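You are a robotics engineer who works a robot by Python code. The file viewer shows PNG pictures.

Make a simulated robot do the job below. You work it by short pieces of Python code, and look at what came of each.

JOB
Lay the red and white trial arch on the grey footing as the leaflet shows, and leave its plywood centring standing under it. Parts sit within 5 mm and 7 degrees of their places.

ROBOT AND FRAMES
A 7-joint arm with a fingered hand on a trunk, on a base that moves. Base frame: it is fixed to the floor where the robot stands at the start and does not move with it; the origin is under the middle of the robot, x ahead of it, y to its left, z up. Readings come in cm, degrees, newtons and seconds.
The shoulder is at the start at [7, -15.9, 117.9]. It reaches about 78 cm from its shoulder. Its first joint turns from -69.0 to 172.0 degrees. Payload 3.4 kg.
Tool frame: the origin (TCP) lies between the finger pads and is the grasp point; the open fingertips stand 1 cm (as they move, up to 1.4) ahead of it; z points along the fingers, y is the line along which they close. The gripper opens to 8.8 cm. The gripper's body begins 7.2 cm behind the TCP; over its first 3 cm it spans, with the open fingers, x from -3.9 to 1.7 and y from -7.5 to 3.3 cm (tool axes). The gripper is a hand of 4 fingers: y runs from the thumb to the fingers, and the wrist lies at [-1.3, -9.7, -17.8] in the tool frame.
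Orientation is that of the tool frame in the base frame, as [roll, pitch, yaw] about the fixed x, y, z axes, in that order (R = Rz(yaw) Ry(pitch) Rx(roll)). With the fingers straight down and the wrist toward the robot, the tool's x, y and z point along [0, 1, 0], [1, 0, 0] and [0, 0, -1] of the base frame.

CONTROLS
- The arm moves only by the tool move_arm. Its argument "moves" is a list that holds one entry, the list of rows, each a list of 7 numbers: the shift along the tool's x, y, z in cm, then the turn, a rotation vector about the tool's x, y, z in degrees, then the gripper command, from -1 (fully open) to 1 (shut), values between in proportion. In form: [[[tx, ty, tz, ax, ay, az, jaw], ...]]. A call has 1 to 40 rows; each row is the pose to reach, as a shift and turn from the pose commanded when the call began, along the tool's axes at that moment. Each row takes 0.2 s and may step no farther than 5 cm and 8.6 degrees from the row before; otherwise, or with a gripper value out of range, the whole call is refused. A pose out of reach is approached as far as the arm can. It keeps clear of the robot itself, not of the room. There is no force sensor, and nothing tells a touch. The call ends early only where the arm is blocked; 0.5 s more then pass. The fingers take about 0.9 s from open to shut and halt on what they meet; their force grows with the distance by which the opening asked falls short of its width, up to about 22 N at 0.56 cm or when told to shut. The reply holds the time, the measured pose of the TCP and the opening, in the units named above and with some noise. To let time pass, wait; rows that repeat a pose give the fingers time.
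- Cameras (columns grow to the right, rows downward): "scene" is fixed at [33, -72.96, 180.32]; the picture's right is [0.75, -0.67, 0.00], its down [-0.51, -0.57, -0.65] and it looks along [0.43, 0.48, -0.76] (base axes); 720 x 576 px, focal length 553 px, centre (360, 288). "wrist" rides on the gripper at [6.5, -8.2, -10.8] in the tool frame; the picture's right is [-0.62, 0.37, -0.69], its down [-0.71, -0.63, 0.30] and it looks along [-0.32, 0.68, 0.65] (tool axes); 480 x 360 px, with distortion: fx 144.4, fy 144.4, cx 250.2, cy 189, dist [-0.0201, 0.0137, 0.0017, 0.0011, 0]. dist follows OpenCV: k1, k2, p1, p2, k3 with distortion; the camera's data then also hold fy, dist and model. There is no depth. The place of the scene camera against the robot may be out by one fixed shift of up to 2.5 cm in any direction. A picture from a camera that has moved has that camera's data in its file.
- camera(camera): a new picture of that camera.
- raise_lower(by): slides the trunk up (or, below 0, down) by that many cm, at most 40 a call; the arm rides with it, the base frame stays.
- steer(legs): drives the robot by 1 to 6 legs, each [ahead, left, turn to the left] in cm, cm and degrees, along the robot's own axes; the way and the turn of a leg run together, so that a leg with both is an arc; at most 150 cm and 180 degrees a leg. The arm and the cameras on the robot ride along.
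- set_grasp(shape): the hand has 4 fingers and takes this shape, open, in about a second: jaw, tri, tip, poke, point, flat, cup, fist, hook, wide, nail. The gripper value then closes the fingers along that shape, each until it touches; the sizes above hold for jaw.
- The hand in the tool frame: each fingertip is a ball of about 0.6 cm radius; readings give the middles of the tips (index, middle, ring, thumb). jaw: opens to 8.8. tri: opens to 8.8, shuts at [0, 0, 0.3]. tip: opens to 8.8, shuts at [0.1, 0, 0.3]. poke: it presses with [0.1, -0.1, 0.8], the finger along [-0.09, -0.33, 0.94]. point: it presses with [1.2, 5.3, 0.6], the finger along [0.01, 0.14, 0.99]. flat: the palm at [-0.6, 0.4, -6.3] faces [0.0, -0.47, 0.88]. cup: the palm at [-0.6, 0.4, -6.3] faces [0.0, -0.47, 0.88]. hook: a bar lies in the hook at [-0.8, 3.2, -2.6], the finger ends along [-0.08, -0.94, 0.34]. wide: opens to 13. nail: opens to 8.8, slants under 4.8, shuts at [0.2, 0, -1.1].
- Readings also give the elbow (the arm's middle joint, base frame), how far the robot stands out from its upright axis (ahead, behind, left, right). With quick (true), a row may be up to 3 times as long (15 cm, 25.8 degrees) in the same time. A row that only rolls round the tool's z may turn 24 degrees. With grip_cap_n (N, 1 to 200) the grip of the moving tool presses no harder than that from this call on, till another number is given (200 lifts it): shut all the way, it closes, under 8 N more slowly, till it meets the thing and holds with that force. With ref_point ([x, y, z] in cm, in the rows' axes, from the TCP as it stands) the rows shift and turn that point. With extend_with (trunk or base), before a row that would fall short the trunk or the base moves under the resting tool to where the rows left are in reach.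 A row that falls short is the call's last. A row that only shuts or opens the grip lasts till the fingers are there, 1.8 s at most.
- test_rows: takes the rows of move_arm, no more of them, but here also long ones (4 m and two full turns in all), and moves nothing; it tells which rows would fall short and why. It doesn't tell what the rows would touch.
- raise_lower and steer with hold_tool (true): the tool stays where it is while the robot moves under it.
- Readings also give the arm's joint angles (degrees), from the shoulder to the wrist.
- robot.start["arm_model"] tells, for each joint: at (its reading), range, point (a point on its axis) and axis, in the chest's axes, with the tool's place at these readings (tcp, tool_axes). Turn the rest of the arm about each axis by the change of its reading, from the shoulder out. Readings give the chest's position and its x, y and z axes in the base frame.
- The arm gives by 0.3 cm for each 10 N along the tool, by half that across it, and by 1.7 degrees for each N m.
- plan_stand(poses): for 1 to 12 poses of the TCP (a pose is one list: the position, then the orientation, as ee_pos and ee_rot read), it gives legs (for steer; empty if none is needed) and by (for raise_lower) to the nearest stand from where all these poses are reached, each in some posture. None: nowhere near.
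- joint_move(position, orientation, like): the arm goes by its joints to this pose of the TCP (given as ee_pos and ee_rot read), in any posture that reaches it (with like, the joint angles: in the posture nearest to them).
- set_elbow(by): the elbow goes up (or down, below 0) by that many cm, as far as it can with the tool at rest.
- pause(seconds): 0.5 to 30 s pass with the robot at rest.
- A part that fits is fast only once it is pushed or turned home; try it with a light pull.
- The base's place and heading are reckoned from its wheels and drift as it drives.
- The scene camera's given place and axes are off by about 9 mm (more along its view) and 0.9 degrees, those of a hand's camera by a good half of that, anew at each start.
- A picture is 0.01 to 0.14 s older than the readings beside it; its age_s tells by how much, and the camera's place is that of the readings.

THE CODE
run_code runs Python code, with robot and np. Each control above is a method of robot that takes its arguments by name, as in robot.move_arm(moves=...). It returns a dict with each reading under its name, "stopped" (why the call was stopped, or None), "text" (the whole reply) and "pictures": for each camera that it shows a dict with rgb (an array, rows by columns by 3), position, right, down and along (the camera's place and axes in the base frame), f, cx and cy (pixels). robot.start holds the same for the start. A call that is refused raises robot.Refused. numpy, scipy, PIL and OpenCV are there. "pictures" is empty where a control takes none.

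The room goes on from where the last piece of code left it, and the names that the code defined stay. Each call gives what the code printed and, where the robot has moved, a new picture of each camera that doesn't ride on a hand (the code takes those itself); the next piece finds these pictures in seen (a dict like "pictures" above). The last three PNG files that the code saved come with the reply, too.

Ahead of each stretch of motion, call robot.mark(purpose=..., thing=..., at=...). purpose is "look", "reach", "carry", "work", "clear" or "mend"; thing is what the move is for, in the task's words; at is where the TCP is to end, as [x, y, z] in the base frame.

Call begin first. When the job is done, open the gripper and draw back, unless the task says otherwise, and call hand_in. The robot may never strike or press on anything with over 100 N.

Request:
begin()

```text
The code runs in /workdir/runs/start0.
clock: 0.0
ee_pos: [27.25, -43.53, 109.65]
ee_rot: [179.9, 0.0, 90.0]
gripper_width: 8.78
shape: jaw
fingertips: [[0.47, 4.9, 0.19], [-0.78, 5.04, 0.29], [-2.33, 5.02, -0.01], [-0.02, -5.02, 0.08]]
joint angles: [162.1, 4.1, -75.1, 123.2, -113.8, 58.4, 64.3]
elbow: [16.26, -20.46, 144.3]
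trunk travel left (down, up): [-80.1, 3.9]
robot x, y, heading: [-0.07, 0.16, -0.2]
stands out: [33.6, 22.6, 22.2, 49.7]
chest position: [-0.34, 0.01, 117.94]
chest axes: [[1.0, 0.0, 0.0028], [0.0, 1.0, 0.0003], [-0.0028, -0.0003, 1.0]]
at 0 s; pictures: scene
```

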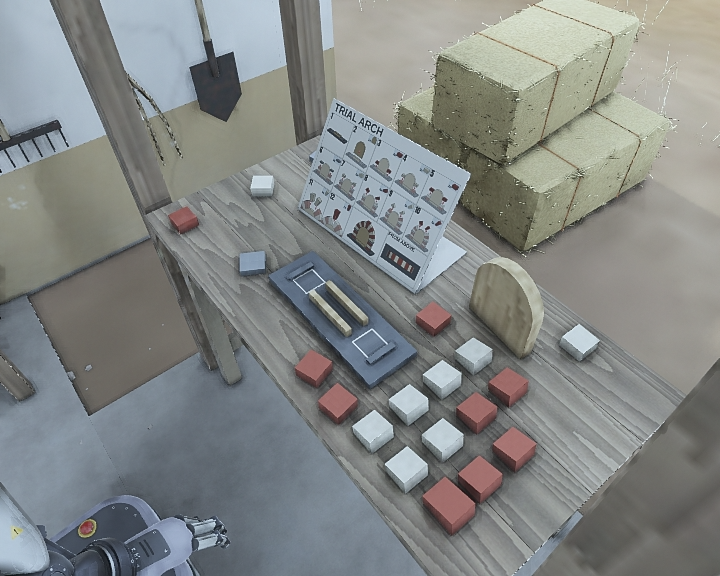

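```python
from PIL import Image
import cv2, os
print(robot.start.keys())
print(robot.start['text'])
print(robot.start['arm_model'])
p=robot.start['pictures']['scene']
print({k:v for k,v in p.items() if k!='rgb'})
im=Image.fromarray(p['rgb'])
im.crop((290,90,480,300)).resize((1330,1470),Image.LANCZOS).save('leaf.png')
im.crop((230,230,620,550)).resize((1560,1280),Image.LANCZOS).save('tab.png')
r=robot.camera(camera='wrist')
w=r['pictures']['wrist']
print({k:v for k,v in w.items() if k!='rgb'})
Image.fromarray(w['rgb']).resize((1440,1080),Image.LANCZOS).save('w.png')
```

```text
dict_keys(['stopped', 'text', 'clock', 'ee_pos', 'ee_rot', 'gripper_width', 'shape', 'fingertips', 'joint angles', 'elbow', 'trunk travel left (down, up)', 'robot x, y, heading', 'stands out', 'chest position', 'chest axes', 'pictures', 'arm_model'])
clock: 0.0
ee_pos: [27.25, -43.53, 109.65]
ee_rot: [179.9, 0.0, 90.0]
gripper_width: 8.78
shape: jaw
fingertips: [[0.47, 4.9, 0.19], [-0.78, 5.04, 0.29], [-2.33, 5.02, -0.01], [-0.02, -5.02, 0.08]]
joint angles: [162.1, 4.1, -75.1, 123.2, -113.8, 58.4, 64.3]
elbow: [16.26, -20.46, 144.3]
trunk travel left (down, up): [-80.1, 3.9]
robot x, y, heading: [-0.07, 0.16, -0.2]
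stands out: [33.6, 22.6, 22.2, 49.7]
chest position: [-0.34, 0.01, 117.94]
chest axes: [[1.0, 0.0, 0.0028], [0.0, 1.0, 0.0003], [-0.0028, -0.0003, 1.0]]
{'at': [162.06, 4.05, -75.13, 123.19, -113.82, 58.44, 64.32], 'range': [[-66.0, 170.0], [-23.0, 147.0], [-147.0, 147.0], [2.0, 144.0], [-164.0, 164.0], [-115.0, 115.0], [-172.0, 172.0]], 'point': [[7.33, -9.18, -0.03], [7.33, -15.84, -0.03], [9.92, -16.43, 7.93], [16.63, -20.56, 26.08], [17.87, -29.43, 22.14], [18.21, -44.7, 9.42], [21.5, -44.7, 5.01]], 'axis': [[0.0, -1.0, 0.0003], [0.9505, -0.0001, -0.3106], [0.3098, -0.0704, 0.9482], [0.9243, 0.256, -0.283], [0.0169, -0.7683, -0.6398], [0.7221, -0.4333, 0.5393], [0.5981, -0.0007, -0.8014]], 'slides': [False, False, False, False, False, False, False], 'tcp': [27.82, -43.45, -8.41], 'tool_axes': [[0.0003, 1.0, -0.0007], [1.0, -0.0003, -0.0046], [-0.0046, -0.0007, -1.0]]}
{'position': array([ 33.  , -72.96, 180.32]), 'right': array([ 0.7462, -0.6657,  0.    ]), 'down': array([-0.5086, -0.5701, -0.6452]), 'along': array([ 0.4295,  0.4815, -0.764 ]), 'f': 552.7, 'cx': 360.0, 'cy': 288.0, 'age_s': 0.018}
{'position': array([ 19.02, -36.94, 120.43]), 'right': array([ 0.3683, -0.6183,  0.6943]), 'down': array([-0.6288, -0.7158, -0.3038]), 'along': array([ 0.6848, -0.3248, -0.6523]), 'f': 144.4, 'cx': 250.2, 'cy': 189.0, 'fy': 144.4, 'dist': array([-0.0201,  0.0137,  0.0017,  0.0011,  0.    ]), 'model': 'radial', 'age_s': 0.029}
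at 0 s; pictures: leaf.png, tab.png, w.png
```

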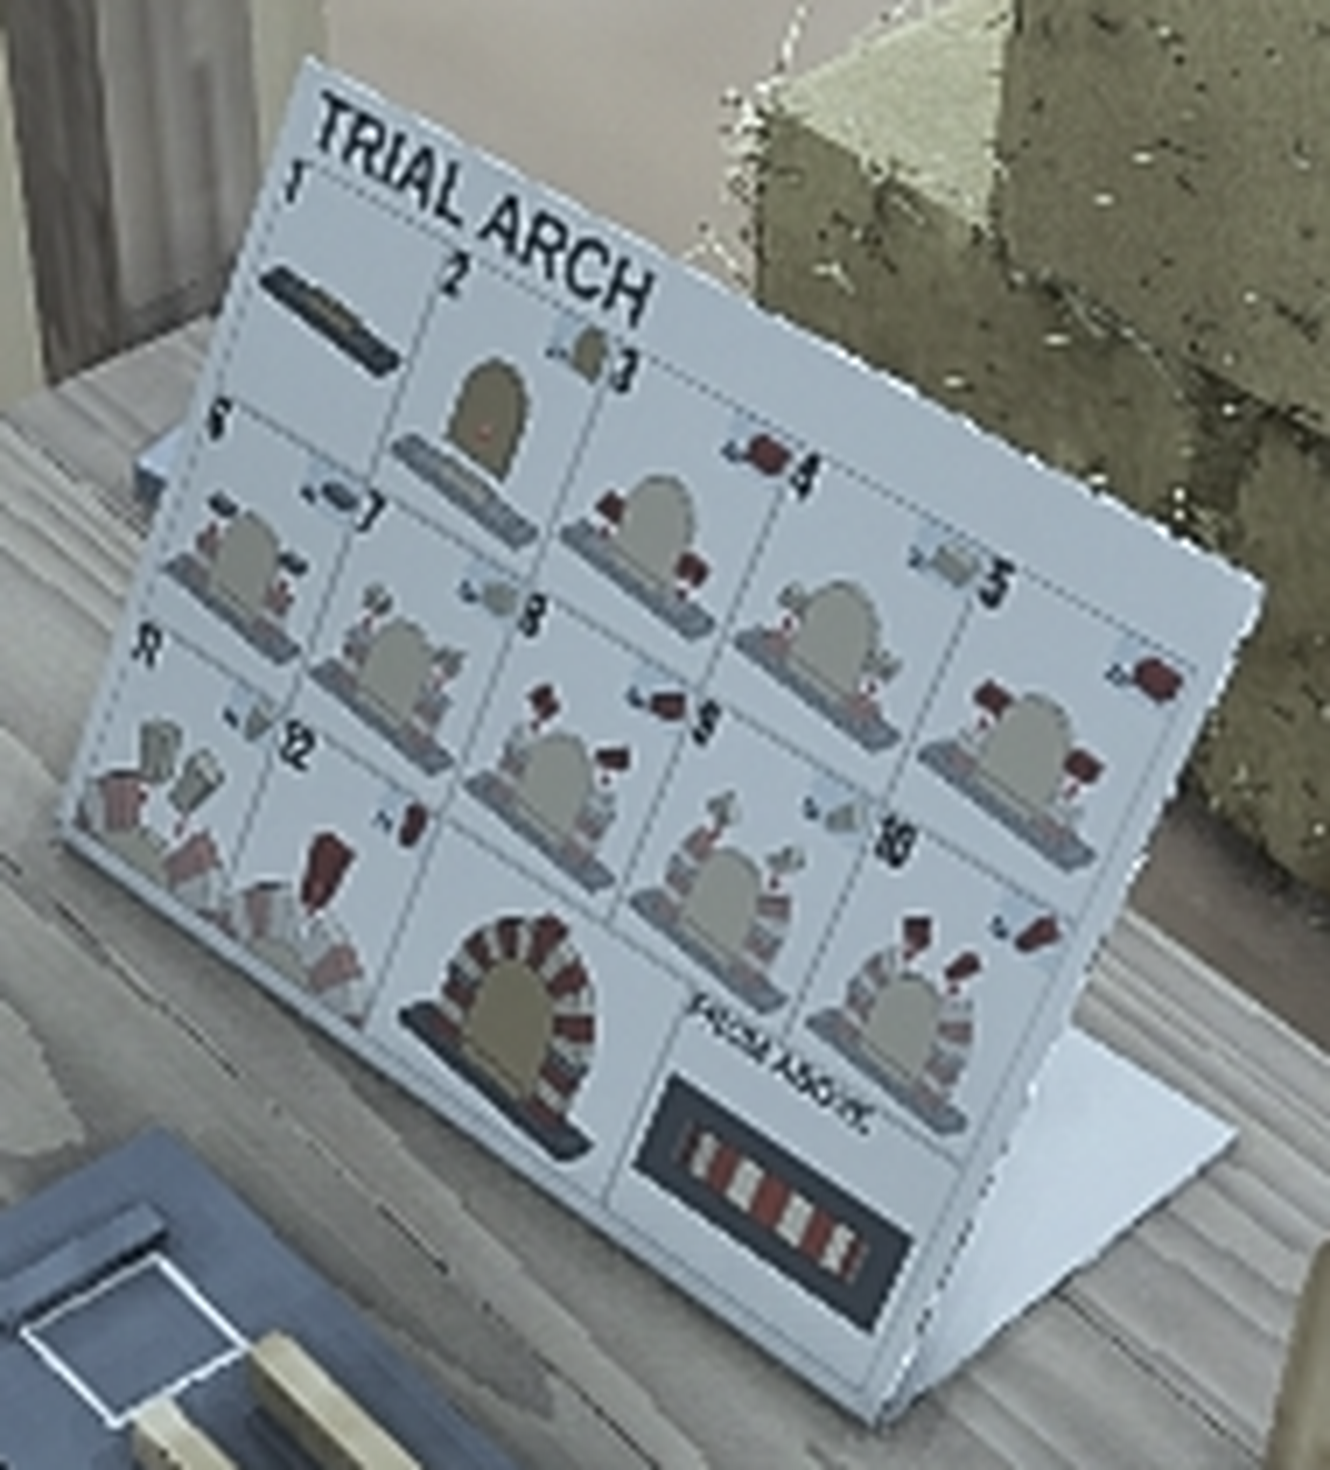

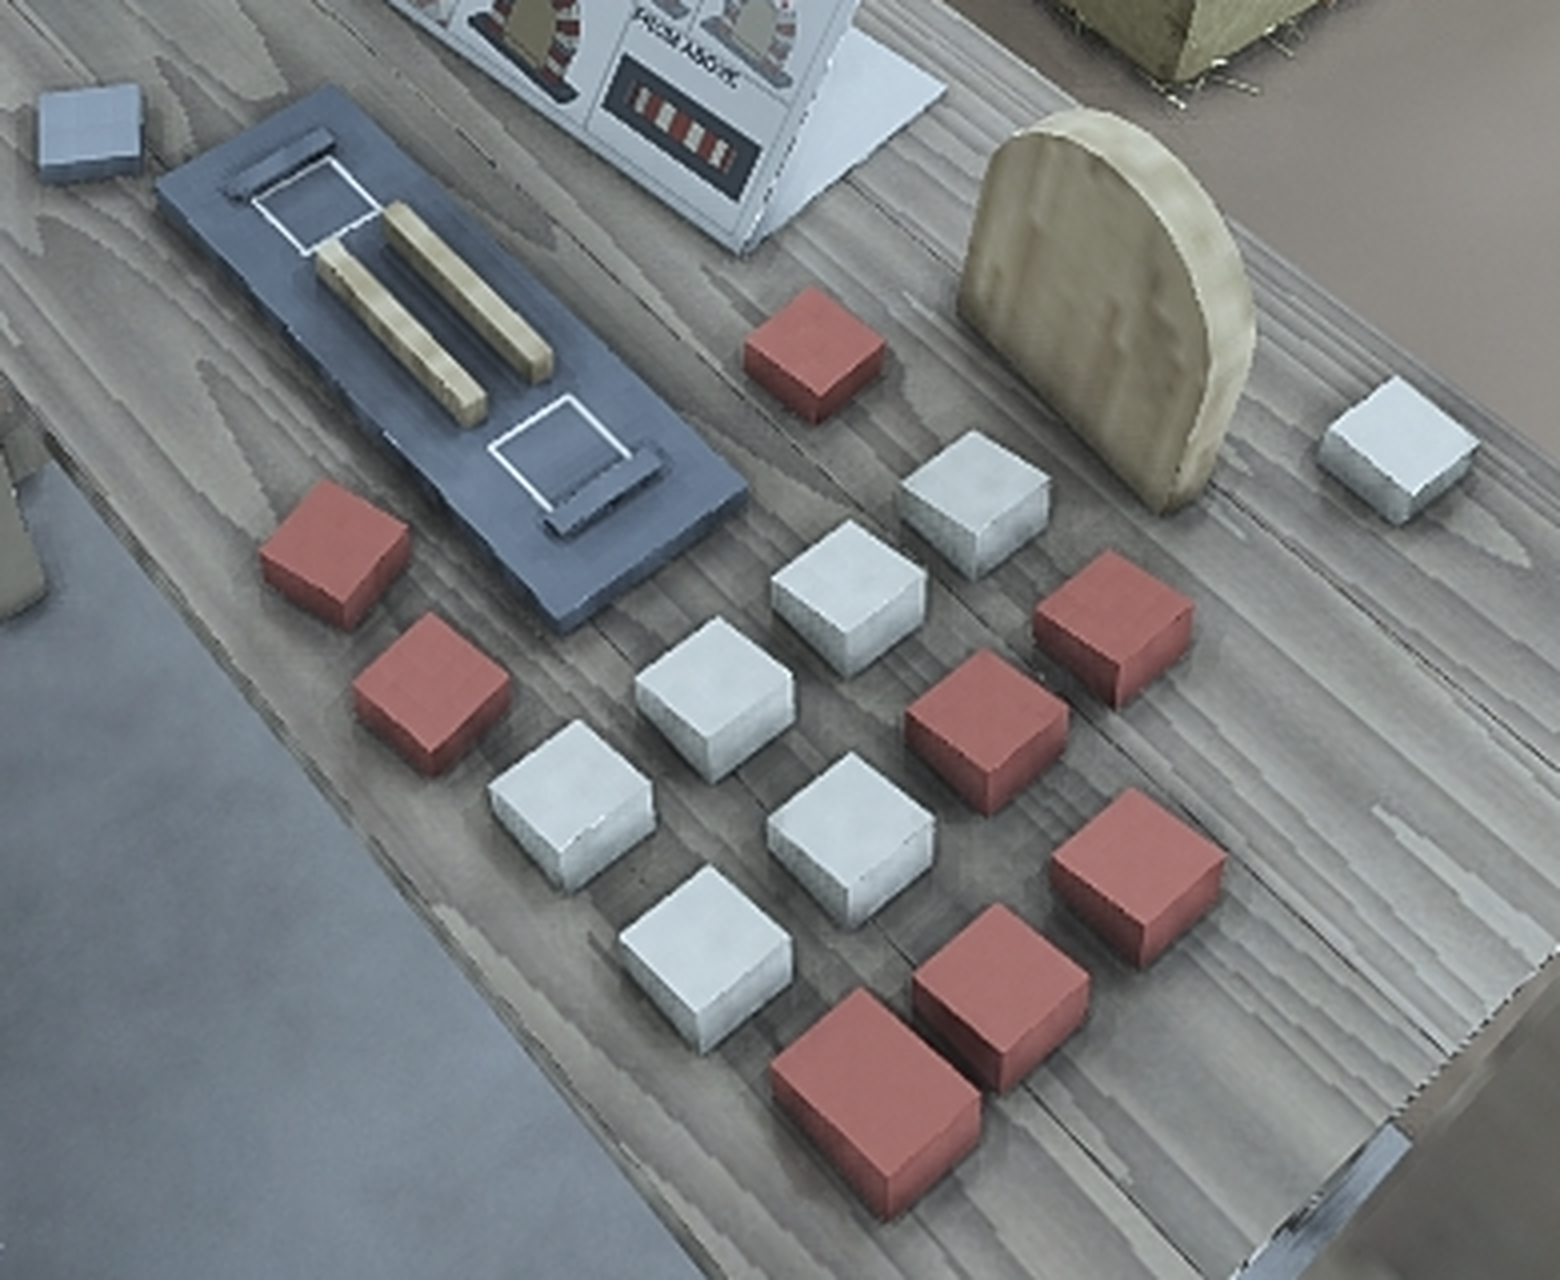

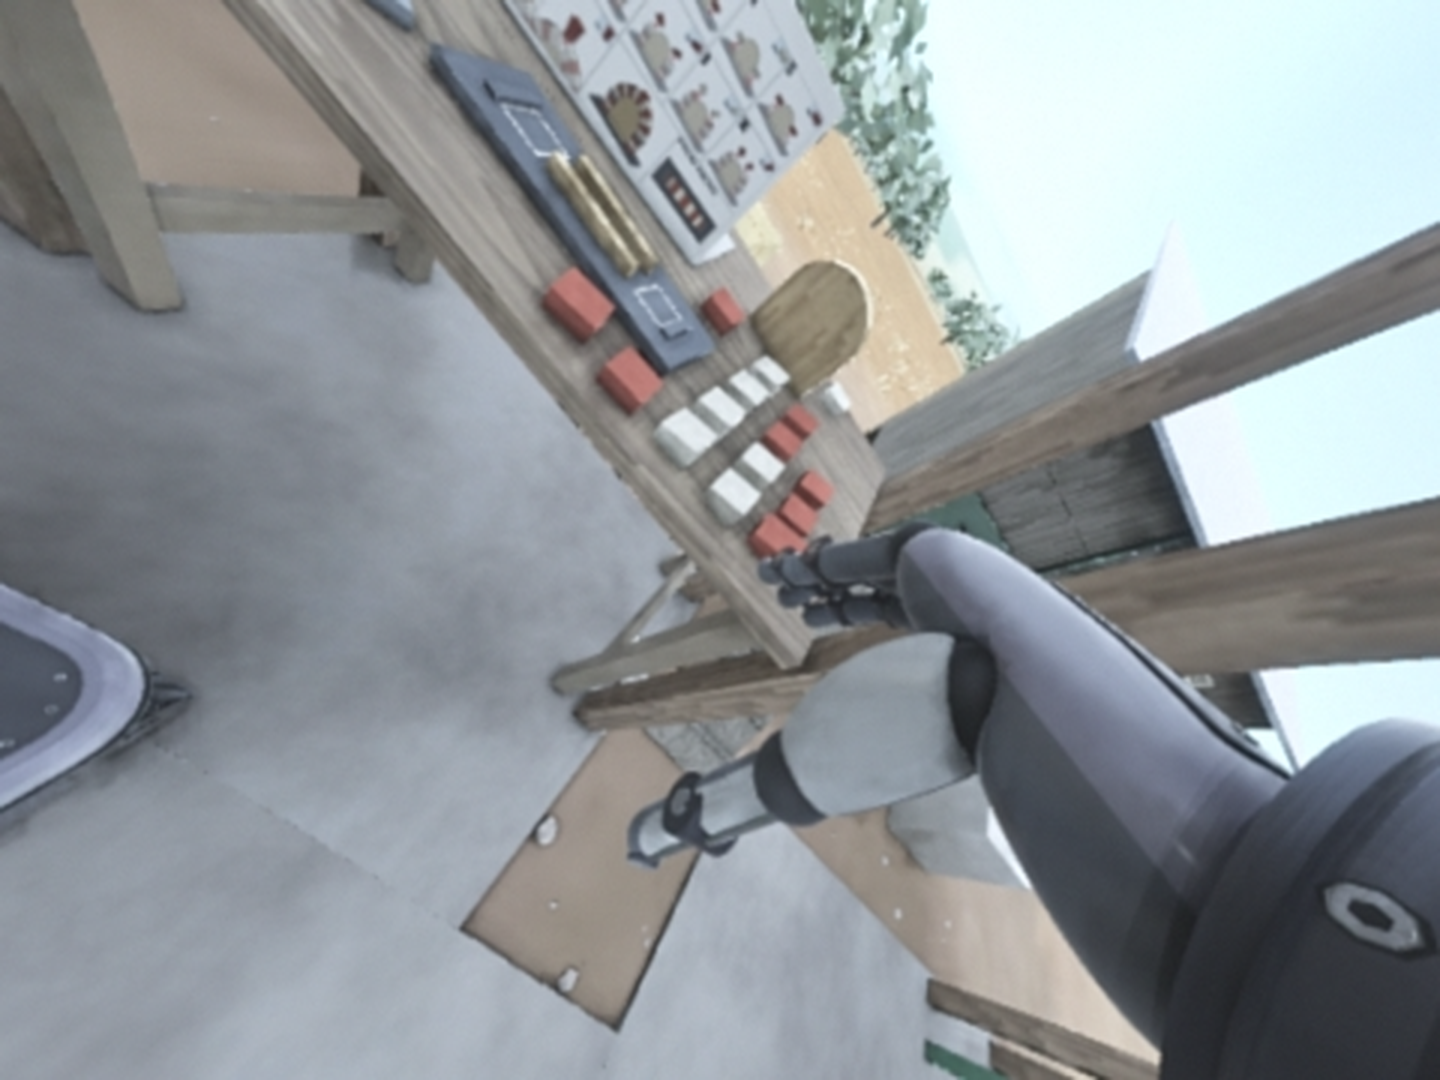

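```python
def avg(cam,n=12):
    L=[];
    for i in range(n):
        p=robot.camera(camera=cam)['pictures'][cam]
        L.append(p['rgb'].astype(np.float32))
    q=dict(p); q['rgb']=np.mean(L,0); q['std']=np.std(L,0).mean()
    return q
S0=avg('scene',20); W0=avg('wrist',12)
print(S0['std'],W0['std'],S0['position'],S0['along'])
def save(a,name,box=None,sc=1):
    a=np.clip(a,0,255).astype(np.uint8)
    im=Image.fromarray(a)
    if box: im=im.crop(box)
    im=im.resize((int(im.width*sc),int(im.height*sc)),Image.BICUBIC); im.save(name)
src=np.float32([[290+308/7,90+57/7],[290+1262/7,90+580/7],[290+880/7,90+1425/7],[290+57/7,90+838/7]])-0.5
dst=np.float32([[0,0],[1700,0],[1700,1300],[0,1300]])
H=cv2.getPerspectiveTransform(src,dst)
o=cv2.warpPerspective(S0['rgb'],H,(1700,1300),flags=cv2.INTER_LANCZOS4)
save((o-30)*1.4,'leaf.png')
save(S0['rgb'],'sc.png',(130,100,480,330),4.5)
print(robot.camera(camera='scene')['text'])
```

```text
0.7362619 5.0885677 [ 33.   -72.96 180.32] [ 0.4295  0.4815 -0.764 ]
taken
at 0 s; pictures: leaf.png, sc.png
```

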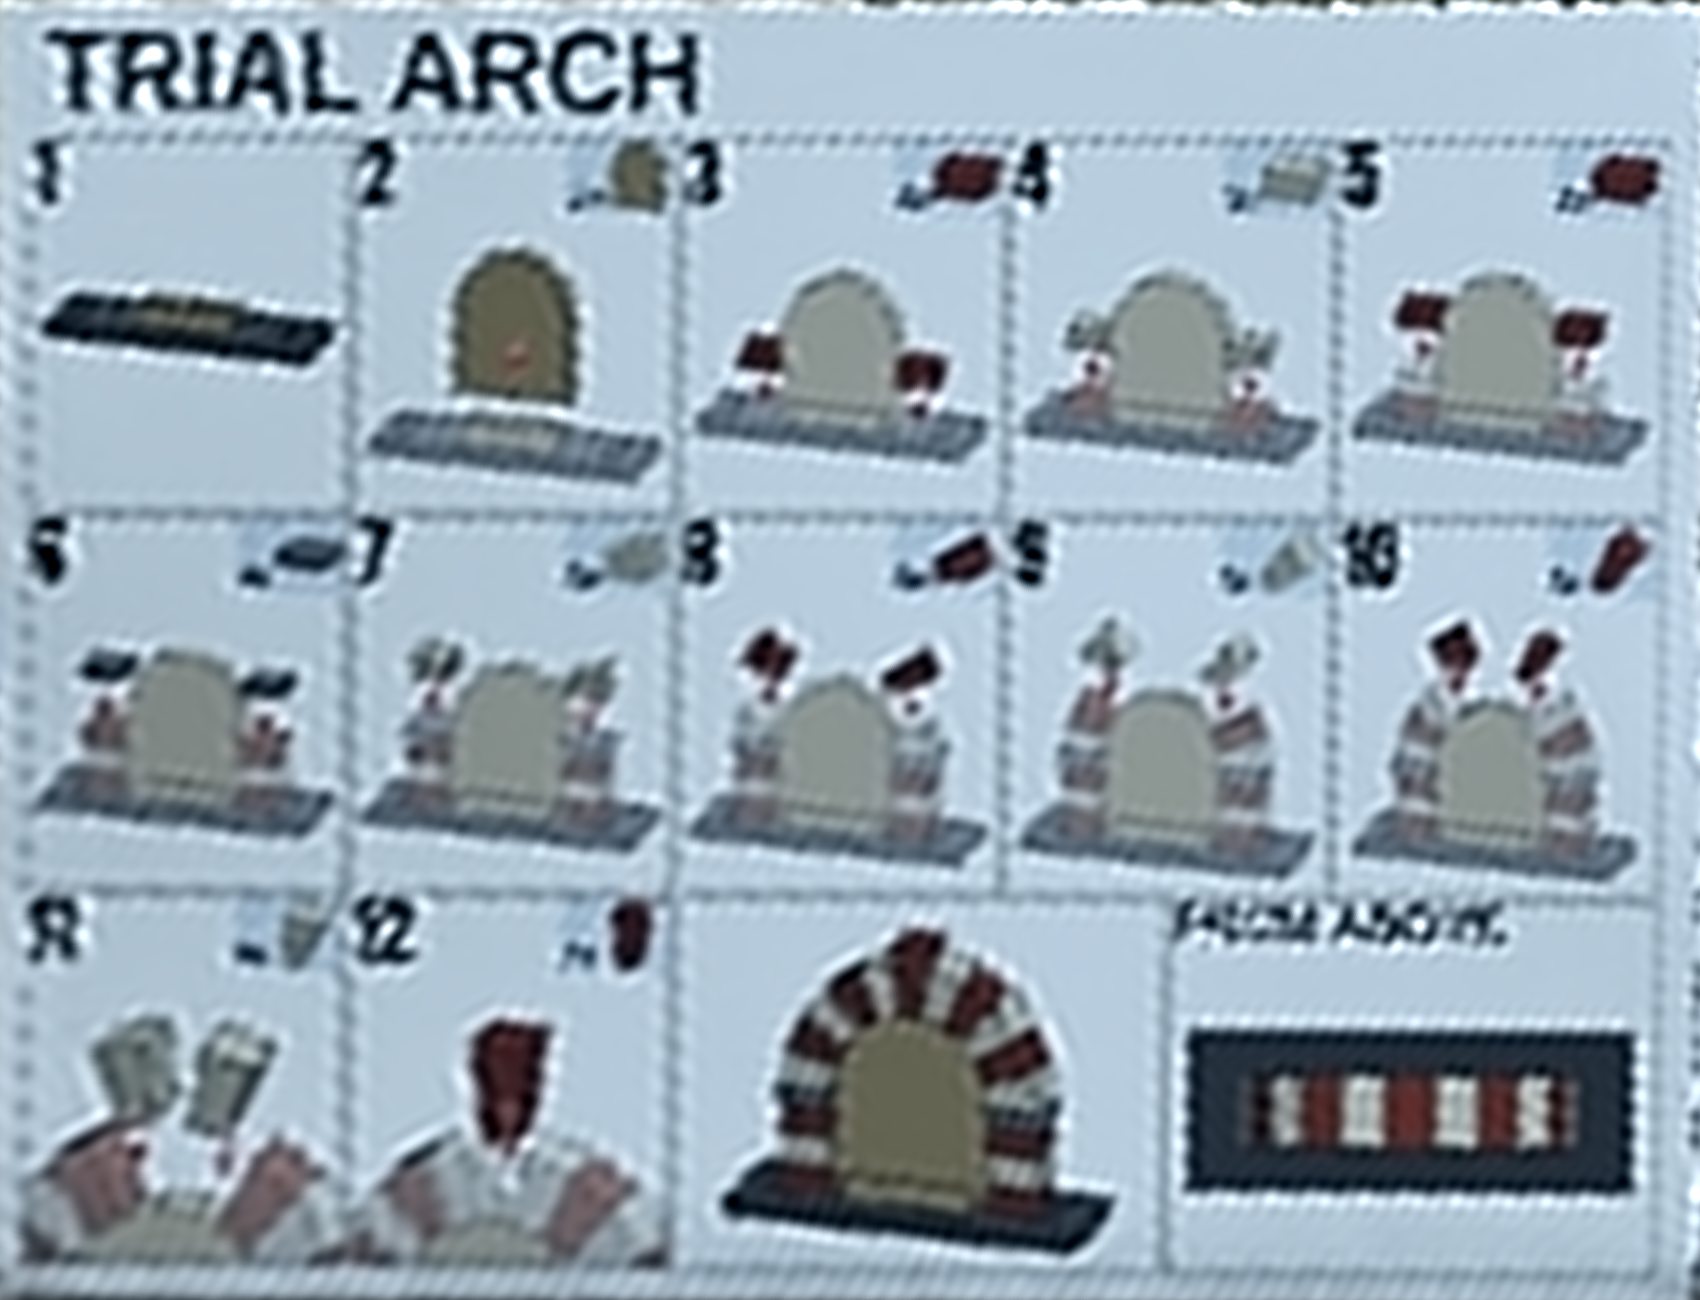

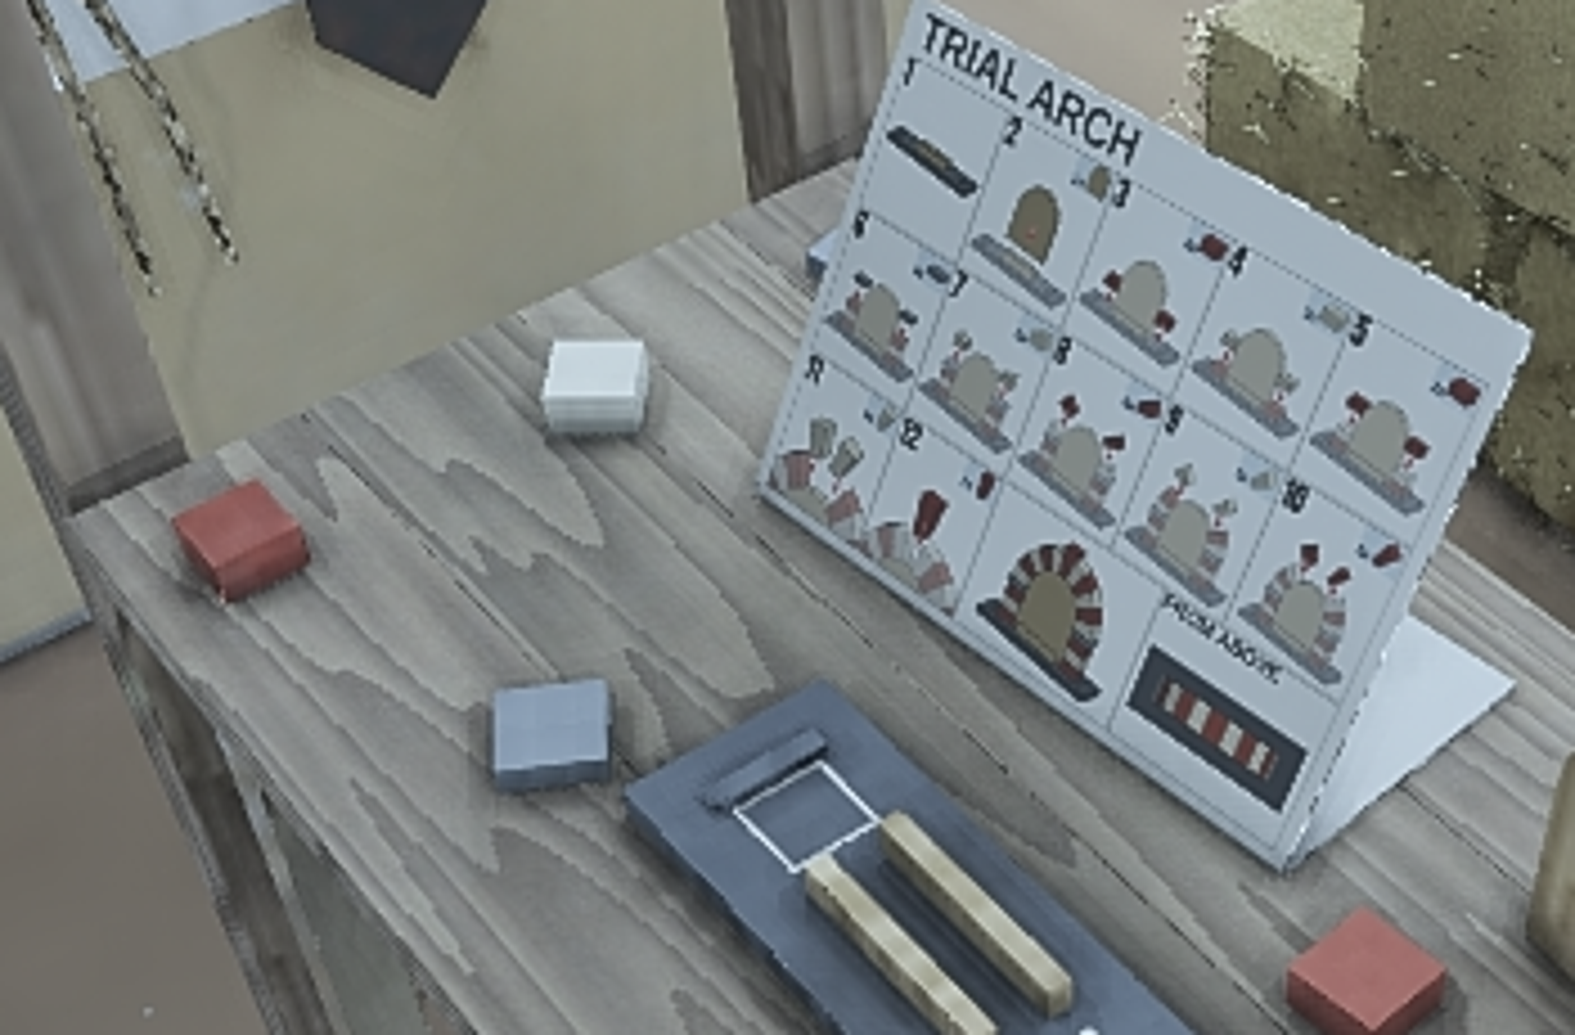

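```python
from scipy.spatial.transform import Rotation as Rot
from scipy.optimize import least_squares
np.set_printoptions(precision=2,suppress=True,linewidth=160)
def camR(p):
    M=np.array([p['right'],p['down'],p['along']]).T
    u,s,v=np.linalg.svd(M); return u@v
def proj(p,X):
    X=np.atleast_2d(X).astype(float); c=(X-p['position'])@camR(p)
    x=c[:,0]/c[:,2]; y=c[:,1]/c[:,2]
    if 'dist' in p:
        k1,k2,p1,p2,k3=p['dist']; r2=x*x+y*y; f=1+k1*r2+k2*r2*r2+k3*r2**3
        x,y=x*f+2*p1*x*y+p2*(r2+2*x*x), y*f+p1*(r2+2*y*y)+2*p2*x*y
    return np.c_[x*p['f']+p['cx'],y*p.get('fy',p['f'])+p['cy']]
def ray(p,uv):
    uv=np.atleast_2d(uv).astype(float)
    x0=(uv[:,0]-p['cx'])/p['f']; y0=(uv[:,1]-p['cy'])/p.get('fy',p['f'])
    x,y=x0.copy(),y0.copy()
    if 'dist' in p:
        k1,k2,p1,p2,k3=p['dist']
        for i in range(30):
            r2=x*x+y*y; f=1+k1*r2+k2*r2*r2+k3*r2**3
            x=(x0-(2*p1*x*y+p2*(r2+2*x*x)))/f; y=(y0-(p1*(r2+2*y*y)+2*p2*x*y))/f
    d=np.c_[x,y,np.ones(len(x))]@camR(p).T
    return d/np.linalg.norm(d,axis=1)[:,None]
def onz(p,uv,z):
    d=ray(p,uv); t=(z-p['position'][2])/d[:,2]; return p['position']+d*t[:,None]
def tri(obs):
    A=np.zeros((3,3));b=np.zeros(3)
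    for p,uv in obs:
        d=ray(p,uv)[0];M=np.eye(3)-np.outer(d,d);A+=M;b+=M@p['position']
    X=np.linalg.solve(A,b)
    return X,[np.linalg.norm(np.cross(X-p['position'],ray(p,uv)[0])) for p,uv in obs]
T=lambda x,y:(230+x/4,230+y/4)
Wp=lambda x,y:(x/3,y/3)
for n,a,b in [('foot NL',T(157,178),Wp(432,45)),('foot NR',T(562,615),Wp(668,368)),('foot FR',T(748,488),Wp(712,348)),('leaf BR',T(742,250),Wp(695,263)),('leaf TR',(290+1262/7,90+580/7),Wp(843,115)),('redA',T(335,540),Wp(585,297)),('redB',T(432,680),Wp(637,373))]:
    print(n,tri([(S0,a),(W0,b)]))
save(W0['rgb'],'w.png',(130,0,310,230),7)
save(S0['rgb'],'sc.png',(340,300,560,540),7)
save(S0['rgb'],'sc2.png',(0,430,260,576),5)
```

```text
foot NL (array([74.79,  8.39, 82.  ]), [np.float64(1.5710865555433347), np.float64(1.5710865555433273)])
foot NR (array([ 73.65, -30.09,  80.98]), [np.float64(0.8409487972742423), np.float64(0.8409487972742276)])
foot FR (array([ 86.25, -31.07,  81.21]), [np.float64(0.8523065417495329), np.float64(0.852306541749509)])
leaf BR (array([ 97.67, -18.89,  81.53]), [np.float64(1.24638925054987), np.float64(1.2463892505498873)])
leaf TR (array([111.93, -18.29, 108.05]), [np.float64(0.8242575284706227), np.float64(0.824257528470587)])
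redA (array([ 67.19, -19.18,  82.43]), [np.float64(1.1499459056450927), np.float64(1.1499459056450887)])
redB (array([ 65.8 , -29.02,  82.36]), [np.float64(0.9093892868300221), np.float64(0.9093892868300335)])
at 0 s; pictures: w.png, sc.png, sc2.png
```

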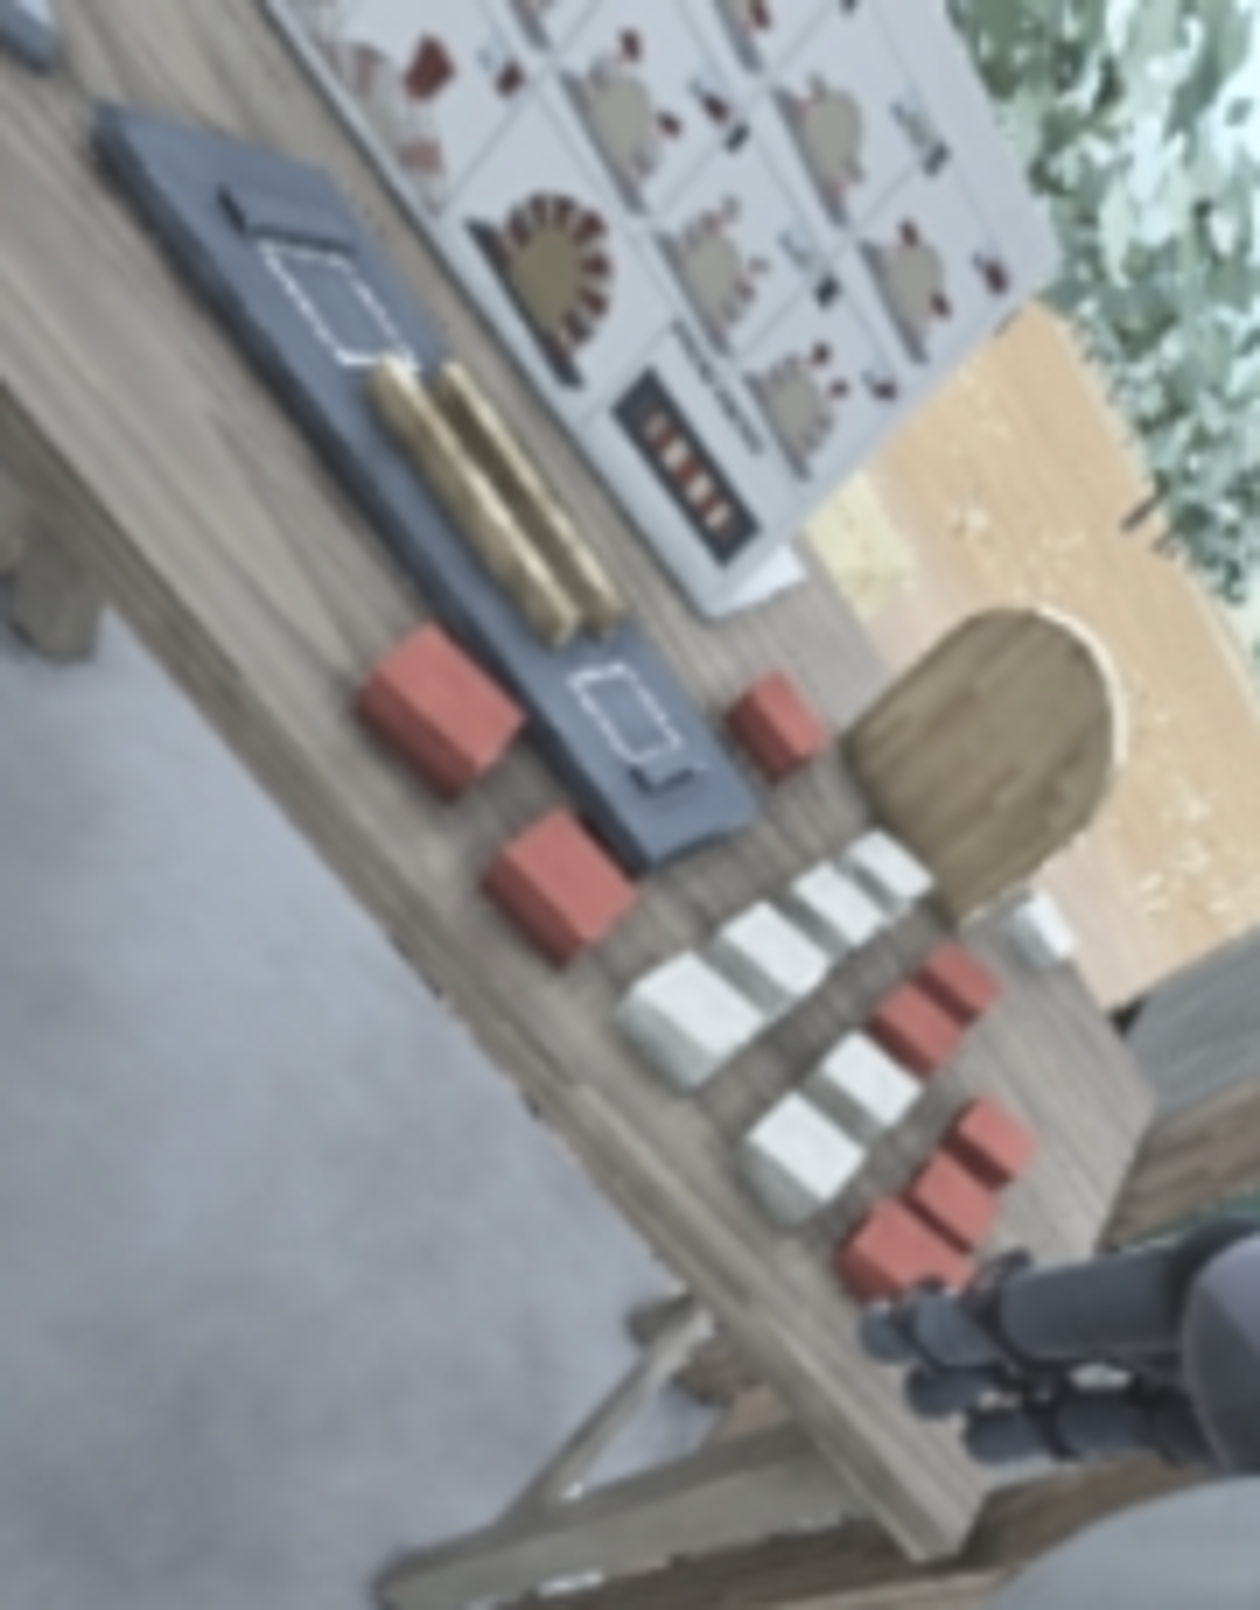

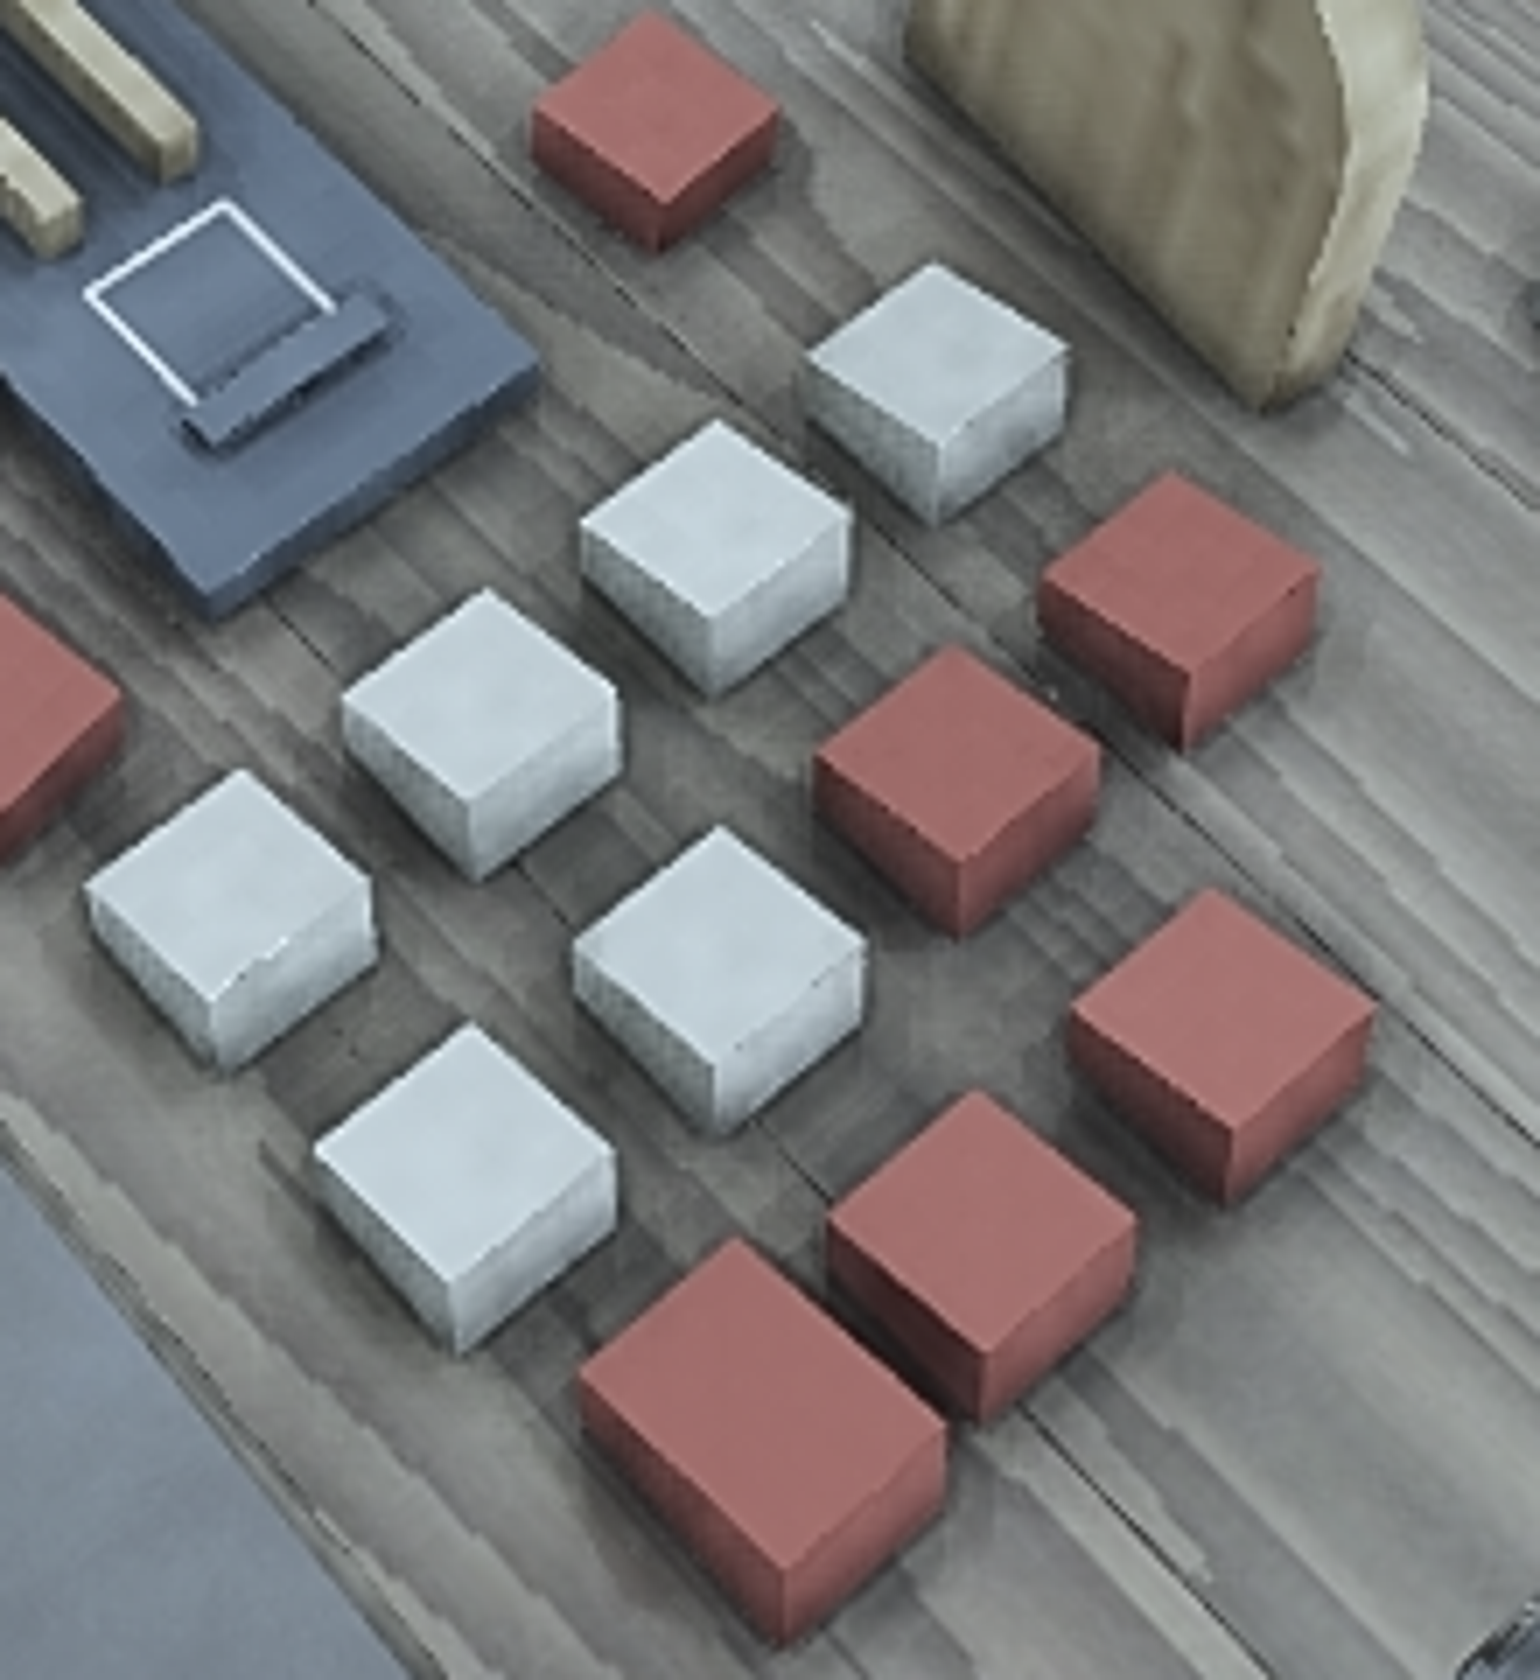

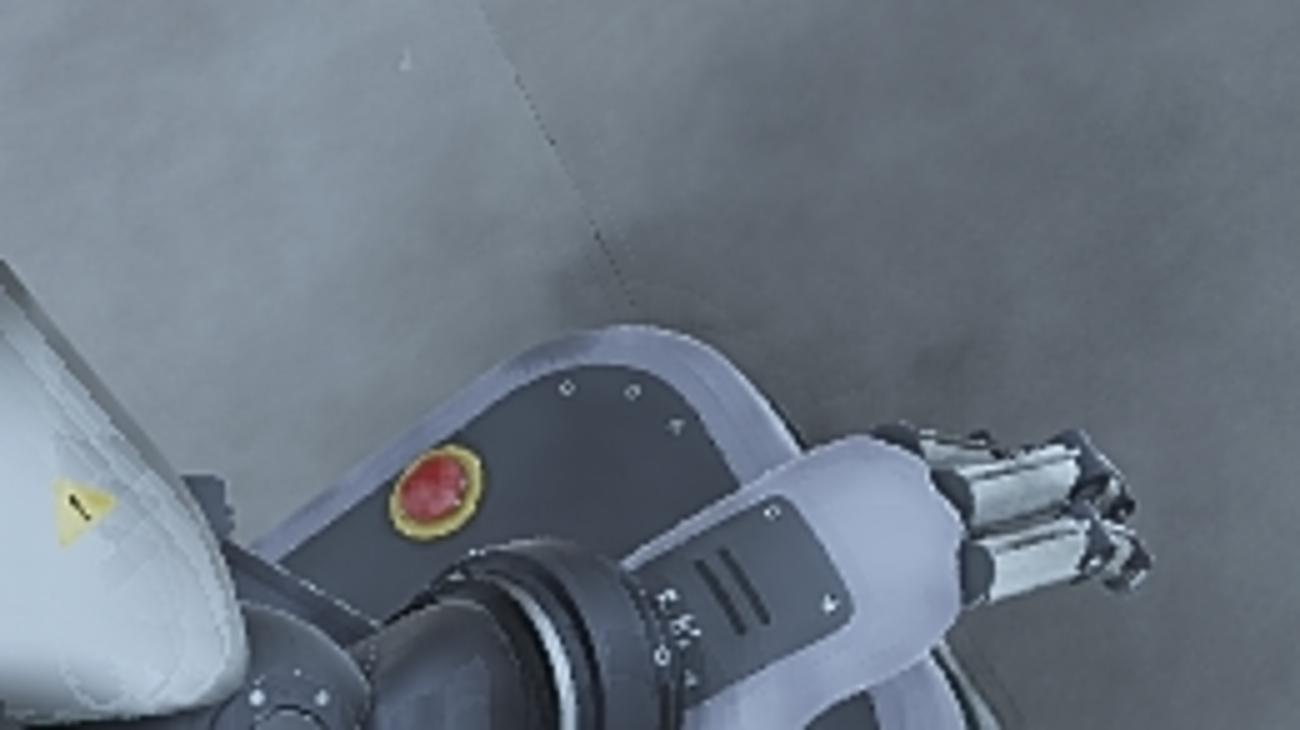

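```python
def topview(p,z,xr,yr,s=12):
    xs=np.arange(xr[1],xr[0],-1/s); ys=np.arange(yr[1],yr[0],-1/s)
    Y,X=np.meshgrid(ys,xs)
    uv=proj(p,np.c_[X.ravel(),Y.ravel(),np.full(X.size,z)]).astype(np.float32)-0.5
    o=cv2.remap(p['rgb'].astype(np.float32),uv[:,0].reshape(X.shape),uv[:,1].reshape(X.shape),cv2.INTER_CUBIC)
    o=np.clip(o,0,255).astype(np.uint8).copy()
    for x in range(int(np.ceil(xr[0]/10))*10,int(xr[1])+1,10):
        r=int((xr[1]-x)*s); cv2.line(o,(0,r),(o.shape[1],r),(255,255,0),1); cv2.putText(o,str(x),(2,r-2),0,0.5,(255,255,0),1)
    for y in range(int(np.ceil(yr[0]/10))*10,int(yr[1])+1,10):
        c=int((yr[1]-y)*s); cv2.line(o,(c,0),(c,o.shape[0]),(255,255,0),1); cv2.putText(o,str(y),(c+2,14),0,0.5,(255,255,0),1)
    return o
save(topview(S0,80,(45,135),(-85,60)),'top.png')
```

```text
at 0 s; pictures: top.png
```

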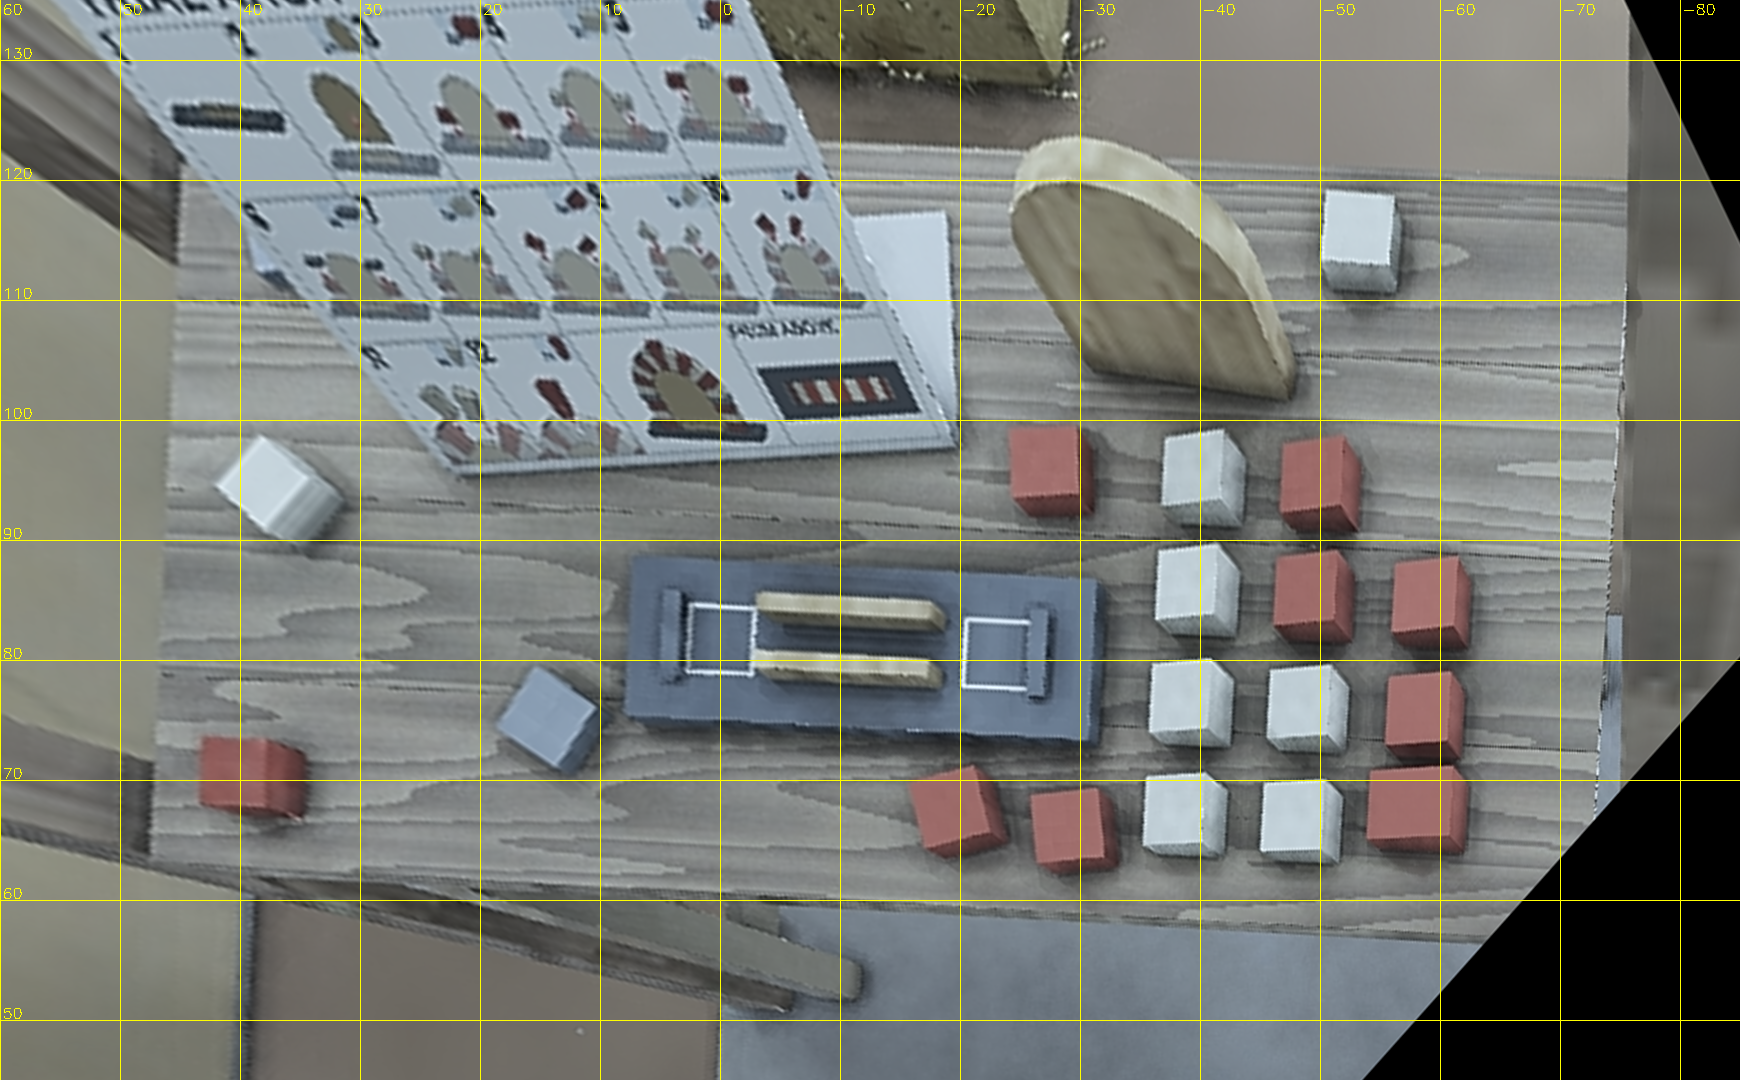

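```python
save((S0['rgb']-40)*1.5,'a.png',(260,240,425,395),10)
save((S0['rgb']-30)*1.3,'b.png',(455,245,610,370),10)
save((S0['rgb']-30)*1.3,'c.png',(160,140,330,285),9)
```

```text
at 0 s; pictures: a.png, b.png, c.png
```

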